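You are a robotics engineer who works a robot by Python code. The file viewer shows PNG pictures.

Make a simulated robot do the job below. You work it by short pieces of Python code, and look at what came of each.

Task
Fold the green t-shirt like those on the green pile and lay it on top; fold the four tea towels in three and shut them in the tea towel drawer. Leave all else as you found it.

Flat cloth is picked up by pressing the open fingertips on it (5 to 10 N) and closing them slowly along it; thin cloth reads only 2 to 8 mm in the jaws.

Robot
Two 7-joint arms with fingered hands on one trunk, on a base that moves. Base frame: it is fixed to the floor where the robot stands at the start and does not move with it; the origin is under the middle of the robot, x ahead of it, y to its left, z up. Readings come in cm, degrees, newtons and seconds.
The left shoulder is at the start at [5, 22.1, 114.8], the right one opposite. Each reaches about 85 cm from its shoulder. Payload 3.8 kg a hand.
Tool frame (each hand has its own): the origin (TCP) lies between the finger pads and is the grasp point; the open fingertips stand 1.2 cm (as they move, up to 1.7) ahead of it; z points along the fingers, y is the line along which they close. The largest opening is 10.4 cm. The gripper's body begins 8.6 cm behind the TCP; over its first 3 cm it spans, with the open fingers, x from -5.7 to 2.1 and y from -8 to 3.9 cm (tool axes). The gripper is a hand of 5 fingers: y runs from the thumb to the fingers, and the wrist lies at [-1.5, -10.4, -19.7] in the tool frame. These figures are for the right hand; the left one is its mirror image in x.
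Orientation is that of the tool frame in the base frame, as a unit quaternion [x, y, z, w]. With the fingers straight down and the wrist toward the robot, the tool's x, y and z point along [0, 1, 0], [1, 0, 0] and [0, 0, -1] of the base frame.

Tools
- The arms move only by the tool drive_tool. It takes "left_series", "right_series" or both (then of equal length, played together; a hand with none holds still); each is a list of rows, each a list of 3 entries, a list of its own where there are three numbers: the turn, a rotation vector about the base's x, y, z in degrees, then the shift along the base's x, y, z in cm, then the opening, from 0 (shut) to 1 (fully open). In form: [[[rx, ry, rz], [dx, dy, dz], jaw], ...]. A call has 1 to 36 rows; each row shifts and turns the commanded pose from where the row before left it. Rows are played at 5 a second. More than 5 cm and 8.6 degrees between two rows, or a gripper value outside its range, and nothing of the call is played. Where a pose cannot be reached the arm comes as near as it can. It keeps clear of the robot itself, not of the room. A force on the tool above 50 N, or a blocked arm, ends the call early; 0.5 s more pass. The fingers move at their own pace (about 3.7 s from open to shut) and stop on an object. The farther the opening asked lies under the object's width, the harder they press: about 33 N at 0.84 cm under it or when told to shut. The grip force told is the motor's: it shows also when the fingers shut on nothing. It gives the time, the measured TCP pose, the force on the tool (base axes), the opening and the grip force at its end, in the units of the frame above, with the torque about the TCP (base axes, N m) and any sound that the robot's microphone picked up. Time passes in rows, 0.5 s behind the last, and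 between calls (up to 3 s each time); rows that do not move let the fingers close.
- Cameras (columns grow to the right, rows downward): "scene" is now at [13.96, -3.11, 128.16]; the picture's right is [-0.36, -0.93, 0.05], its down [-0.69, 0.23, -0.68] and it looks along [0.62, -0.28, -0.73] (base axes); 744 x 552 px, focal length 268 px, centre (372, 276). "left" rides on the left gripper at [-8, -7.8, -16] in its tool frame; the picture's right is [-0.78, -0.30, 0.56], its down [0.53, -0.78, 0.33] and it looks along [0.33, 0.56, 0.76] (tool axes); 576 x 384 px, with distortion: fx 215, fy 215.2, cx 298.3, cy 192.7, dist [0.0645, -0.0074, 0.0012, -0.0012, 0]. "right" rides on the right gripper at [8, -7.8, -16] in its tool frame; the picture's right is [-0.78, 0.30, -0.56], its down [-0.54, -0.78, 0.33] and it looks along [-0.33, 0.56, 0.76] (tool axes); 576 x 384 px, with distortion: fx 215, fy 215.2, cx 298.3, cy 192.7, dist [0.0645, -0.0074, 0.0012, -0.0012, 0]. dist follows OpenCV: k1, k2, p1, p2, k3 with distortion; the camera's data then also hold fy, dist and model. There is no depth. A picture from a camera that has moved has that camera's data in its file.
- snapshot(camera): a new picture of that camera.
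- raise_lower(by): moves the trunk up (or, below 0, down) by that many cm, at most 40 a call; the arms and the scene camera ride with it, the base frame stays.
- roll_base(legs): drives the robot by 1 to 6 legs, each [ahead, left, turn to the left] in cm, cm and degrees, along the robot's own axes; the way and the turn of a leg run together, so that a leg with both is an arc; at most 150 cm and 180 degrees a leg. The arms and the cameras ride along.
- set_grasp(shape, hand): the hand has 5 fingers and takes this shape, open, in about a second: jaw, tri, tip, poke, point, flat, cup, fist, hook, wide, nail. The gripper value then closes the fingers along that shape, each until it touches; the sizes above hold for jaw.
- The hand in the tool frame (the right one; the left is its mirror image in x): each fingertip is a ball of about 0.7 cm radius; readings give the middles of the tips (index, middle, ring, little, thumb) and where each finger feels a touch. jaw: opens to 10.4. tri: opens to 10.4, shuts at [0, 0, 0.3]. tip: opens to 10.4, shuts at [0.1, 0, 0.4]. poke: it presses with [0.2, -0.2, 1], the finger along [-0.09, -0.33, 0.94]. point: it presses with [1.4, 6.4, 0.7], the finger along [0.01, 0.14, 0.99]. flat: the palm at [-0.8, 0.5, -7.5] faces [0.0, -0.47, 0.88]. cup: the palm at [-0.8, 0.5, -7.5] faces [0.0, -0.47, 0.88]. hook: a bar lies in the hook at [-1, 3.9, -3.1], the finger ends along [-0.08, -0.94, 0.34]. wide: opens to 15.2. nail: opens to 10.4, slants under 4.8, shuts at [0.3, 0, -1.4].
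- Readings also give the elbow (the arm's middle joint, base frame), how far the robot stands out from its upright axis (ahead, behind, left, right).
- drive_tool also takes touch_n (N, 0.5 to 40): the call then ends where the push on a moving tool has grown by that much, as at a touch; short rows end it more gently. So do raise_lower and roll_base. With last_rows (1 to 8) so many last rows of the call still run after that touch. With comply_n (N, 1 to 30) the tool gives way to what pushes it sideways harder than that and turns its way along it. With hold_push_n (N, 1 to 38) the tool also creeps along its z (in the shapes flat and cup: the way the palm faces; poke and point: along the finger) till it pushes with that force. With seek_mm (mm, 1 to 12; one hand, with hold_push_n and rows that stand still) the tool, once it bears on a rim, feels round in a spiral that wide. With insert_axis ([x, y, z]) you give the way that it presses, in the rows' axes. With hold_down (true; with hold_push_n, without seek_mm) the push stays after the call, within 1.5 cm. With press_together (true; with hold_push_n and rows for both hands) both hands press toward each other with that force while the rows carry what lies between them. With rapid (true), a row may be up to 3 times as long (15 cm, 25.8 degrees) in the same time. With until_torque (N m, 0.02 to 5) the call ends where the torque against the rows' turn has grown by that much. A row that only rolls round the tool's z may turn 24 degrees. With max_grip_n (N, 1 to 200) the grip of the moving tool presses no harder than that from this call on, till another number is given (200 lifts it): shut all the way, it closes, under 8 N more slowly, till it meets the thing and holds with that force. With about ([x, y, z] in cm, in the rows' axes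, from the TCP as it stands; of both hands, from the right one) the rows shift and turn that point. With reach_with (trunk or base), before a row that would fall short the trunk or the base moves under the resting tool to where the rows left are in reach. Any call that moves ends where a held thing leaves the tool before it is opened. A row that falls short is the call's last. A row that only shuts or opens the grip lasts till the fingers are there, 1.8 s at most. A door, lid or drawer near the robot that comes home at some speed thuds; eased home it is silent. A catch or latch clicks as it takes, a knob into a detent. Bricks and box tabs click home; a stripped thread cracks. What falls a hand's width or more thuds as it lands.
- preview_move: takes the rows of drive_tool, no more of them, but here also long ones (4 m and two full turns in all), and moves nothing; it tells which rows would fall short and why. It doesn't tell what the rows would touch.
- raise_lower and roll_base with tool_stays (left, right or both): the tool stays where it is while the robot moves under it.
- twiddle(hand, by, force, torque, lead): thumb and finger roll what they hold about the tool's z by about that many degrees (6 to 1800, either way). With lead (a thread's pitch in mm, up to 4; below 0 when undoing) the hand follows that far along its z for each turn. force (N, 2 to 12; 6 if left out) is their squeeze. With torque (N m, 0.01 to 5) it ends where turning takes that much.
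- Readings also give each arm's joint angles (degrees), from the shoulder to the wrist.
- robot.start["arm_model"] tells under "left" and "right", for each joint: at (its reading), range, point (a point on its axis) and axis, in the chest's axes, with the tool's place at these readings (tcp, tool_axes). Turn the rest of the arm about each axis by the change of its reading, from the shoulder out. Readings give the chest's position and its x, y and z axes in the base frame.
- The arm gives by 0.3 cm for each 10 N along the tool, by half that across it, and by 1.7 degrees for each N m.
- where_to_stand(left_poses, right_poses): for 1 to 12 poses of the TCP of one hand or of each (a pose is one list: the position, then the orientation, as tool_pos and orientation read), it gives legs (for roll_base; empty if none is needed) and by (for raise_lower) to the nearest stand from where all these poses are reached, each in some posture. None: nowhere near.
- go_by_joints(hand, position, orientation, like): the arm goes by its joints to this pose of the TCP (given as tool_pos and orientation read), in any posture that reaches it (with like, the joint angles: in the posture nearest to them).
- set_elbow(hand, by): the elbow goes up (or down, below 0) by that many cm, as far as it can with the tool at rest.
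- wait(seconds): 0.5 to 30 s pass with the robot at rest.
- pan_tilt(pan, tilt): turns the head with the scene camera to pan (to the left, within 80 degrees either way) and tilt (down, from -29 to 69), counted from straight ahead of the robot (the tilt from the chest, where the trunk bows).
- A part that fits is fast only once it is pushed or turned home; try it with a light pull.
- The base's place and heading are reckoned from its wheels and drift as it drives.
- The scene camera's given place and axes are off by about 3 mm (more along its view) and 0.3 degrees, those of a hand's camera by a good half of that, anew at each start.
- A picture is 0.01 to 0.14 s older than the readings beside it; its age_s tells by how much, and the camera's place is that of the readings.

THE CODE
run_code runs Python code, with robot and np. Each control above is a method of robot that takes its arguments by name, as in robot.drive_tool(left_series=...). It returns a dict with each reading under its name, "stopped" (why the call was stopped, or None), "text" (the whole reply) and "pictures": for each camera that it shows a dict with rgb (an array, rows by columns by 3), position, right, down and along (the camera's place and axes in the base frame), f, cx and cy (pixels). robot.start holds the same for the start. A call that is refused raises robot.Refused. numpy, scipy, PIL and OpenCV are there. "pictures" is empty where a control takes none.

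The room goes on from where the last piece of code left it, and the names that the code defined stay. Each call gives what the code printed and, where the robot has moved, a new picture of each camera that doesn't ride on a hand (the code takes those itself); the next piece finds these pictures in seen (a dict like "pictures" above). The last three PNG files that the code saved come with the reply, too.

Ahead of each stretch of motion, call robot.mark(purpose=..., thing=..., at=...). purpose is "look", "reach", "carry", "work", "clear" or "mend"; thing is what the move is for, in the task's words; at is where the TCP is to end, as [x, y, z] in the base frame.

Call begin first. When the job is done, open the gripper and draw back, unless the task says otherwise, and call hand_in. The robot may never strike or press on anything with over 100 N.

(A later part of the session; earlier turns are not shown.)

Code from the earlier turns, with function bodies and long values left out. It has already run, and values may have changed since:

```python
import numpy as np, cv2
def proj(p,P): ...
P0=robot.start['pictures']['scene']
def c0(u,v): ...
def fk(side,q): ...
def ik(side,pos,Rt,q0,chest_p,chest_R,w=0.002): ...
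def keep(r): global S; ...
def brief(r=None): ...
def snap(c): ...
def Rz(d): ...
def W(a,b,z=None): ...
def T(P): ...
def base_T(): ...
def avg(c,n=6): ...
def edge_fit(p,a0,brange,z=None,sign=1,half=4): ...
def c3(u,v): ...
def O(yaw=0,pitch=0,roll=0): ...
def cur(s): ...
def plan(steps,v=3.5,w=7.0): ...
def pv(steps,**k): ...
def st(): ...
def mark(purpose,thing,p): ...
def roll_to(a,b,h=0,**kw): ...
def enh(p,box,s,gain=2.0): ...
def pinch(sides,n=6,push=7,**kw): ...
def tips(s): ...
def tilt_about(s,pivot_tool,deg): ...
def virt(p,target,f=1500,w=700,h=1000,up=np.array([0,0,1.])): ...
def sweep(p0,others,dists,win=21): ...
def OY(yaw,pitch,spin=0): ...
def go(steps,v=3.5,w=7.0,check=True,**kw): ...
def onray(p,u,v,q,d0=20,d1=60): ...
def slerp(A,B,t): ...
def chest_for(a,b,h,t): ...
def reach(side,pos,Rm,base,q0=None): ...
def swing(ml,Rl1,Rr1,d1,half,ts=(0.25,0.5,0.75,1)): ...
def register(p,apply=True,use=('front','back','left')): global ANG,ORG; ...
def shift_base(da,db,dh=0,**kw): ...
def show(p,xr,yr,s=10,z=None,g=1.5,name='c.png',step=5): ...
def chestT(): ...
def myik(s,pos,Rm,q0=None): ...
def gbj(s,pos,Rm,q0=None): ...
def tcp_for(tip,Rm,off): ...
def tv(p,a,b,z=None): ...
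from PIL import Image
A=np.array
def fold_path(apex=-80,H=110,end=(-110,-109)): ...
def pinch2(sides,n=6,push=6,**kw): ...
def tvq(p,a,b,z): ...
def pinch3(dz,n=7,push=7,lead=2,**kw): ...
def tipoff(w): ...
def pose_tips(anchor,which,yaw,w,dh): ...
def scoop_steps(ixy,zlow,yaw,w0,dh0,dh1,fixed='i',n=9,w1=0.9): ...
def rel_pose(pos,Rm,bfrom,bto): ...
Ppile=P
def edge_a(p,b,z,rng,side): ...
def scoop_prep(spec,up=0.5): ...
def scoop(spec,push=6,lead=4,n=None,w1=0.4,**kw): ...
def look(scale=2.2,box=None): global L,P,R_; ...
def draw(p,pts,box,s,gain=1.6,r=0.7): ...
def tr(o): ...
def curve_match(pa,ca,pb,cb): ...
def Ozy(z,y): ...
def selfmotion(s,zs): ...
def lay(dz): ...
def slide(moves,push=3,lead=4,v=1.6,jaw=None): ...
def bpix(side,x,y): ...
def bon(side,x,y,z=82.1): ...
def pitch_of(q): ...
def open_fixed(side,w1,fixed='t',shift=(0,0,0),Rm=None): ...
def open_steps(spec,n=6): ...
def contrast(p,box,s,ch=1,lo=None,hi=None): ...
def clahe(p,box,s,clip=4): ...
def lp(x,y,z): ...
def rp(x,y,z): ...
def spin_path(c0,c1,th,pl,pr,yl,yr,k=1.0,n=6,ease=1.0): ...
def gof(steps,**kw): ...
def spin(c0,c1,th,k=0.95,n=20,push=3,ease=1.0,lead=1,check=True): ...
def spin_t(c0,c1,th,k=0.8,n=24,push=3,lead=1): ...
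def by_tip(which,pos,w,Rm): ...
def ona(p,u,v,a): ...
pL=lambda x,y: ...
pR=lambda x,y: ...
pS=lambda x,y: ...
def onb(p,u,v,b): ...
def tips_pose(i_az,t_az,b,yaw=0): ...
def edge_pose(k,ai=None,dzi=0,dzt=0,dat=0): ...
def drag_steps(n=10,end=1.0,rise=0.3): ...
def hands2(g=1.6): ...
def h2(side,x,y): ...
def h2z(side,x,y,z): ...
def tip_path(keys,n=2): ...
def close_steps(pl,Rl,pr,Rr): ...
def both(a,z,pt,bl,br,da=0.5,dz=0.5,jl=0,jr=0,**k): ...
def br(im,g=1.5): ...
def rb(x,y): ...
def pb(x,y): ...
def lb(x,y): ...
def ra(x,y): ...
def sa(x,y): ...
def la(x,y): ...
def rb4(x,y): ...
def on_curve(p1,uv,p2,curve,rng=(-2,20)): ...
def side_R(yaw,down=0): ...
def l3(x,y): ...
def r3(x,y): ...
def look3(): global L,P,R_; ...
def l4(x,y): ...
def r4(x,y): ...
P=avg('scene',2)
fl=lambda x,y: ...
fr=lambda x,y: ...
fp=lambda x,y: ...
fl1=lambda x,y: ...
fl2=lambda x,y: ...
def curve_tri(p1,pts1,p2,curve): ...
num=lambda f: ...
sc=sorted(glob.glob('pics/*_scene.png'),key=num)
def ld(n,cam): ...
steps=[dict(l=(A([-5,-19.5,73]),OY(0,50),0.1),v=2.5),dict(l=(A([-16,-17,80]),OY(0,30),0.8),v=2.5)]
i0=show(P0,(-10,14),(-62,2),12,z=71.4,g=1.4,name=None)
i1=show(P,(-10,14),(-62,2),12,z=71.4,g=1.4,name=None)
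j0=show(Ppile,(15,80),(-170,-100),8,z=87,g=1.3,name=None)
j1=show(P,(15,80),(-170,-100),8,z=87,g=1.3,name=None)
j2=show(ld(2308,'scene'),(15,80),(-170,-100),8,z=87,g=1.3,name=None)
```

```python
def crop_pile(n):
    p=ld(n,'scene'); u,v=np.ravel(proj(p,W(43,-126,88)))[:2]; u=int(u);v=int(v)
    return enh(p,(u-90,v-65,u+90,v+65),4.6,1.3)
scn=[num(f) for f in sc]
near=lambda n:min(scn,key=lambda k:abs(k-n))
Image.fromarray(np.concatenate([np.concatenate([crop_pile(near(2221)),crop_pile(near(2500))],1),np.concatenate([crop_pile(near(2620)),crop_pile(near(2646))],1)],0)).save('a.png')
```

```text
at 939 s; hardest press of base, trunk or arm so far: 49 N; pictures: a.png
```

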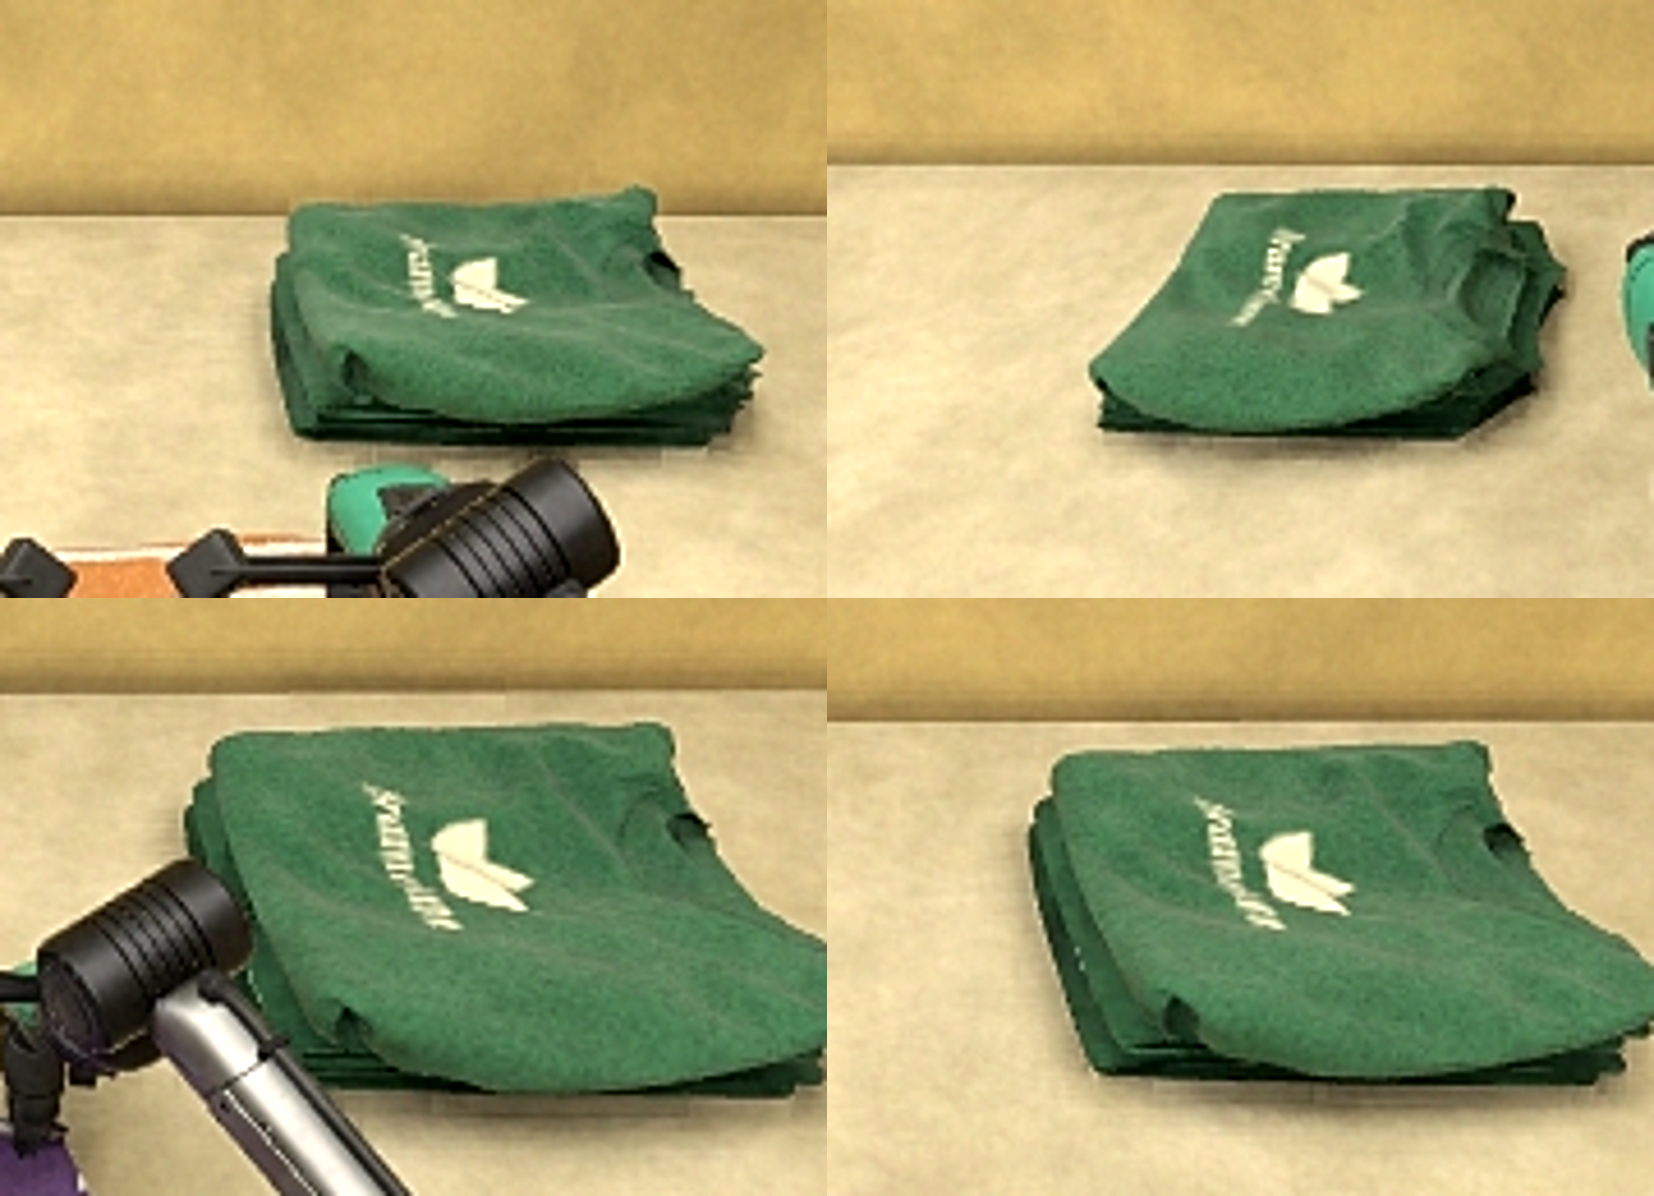

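Request:
hand_in()

```text
Handed in.
```

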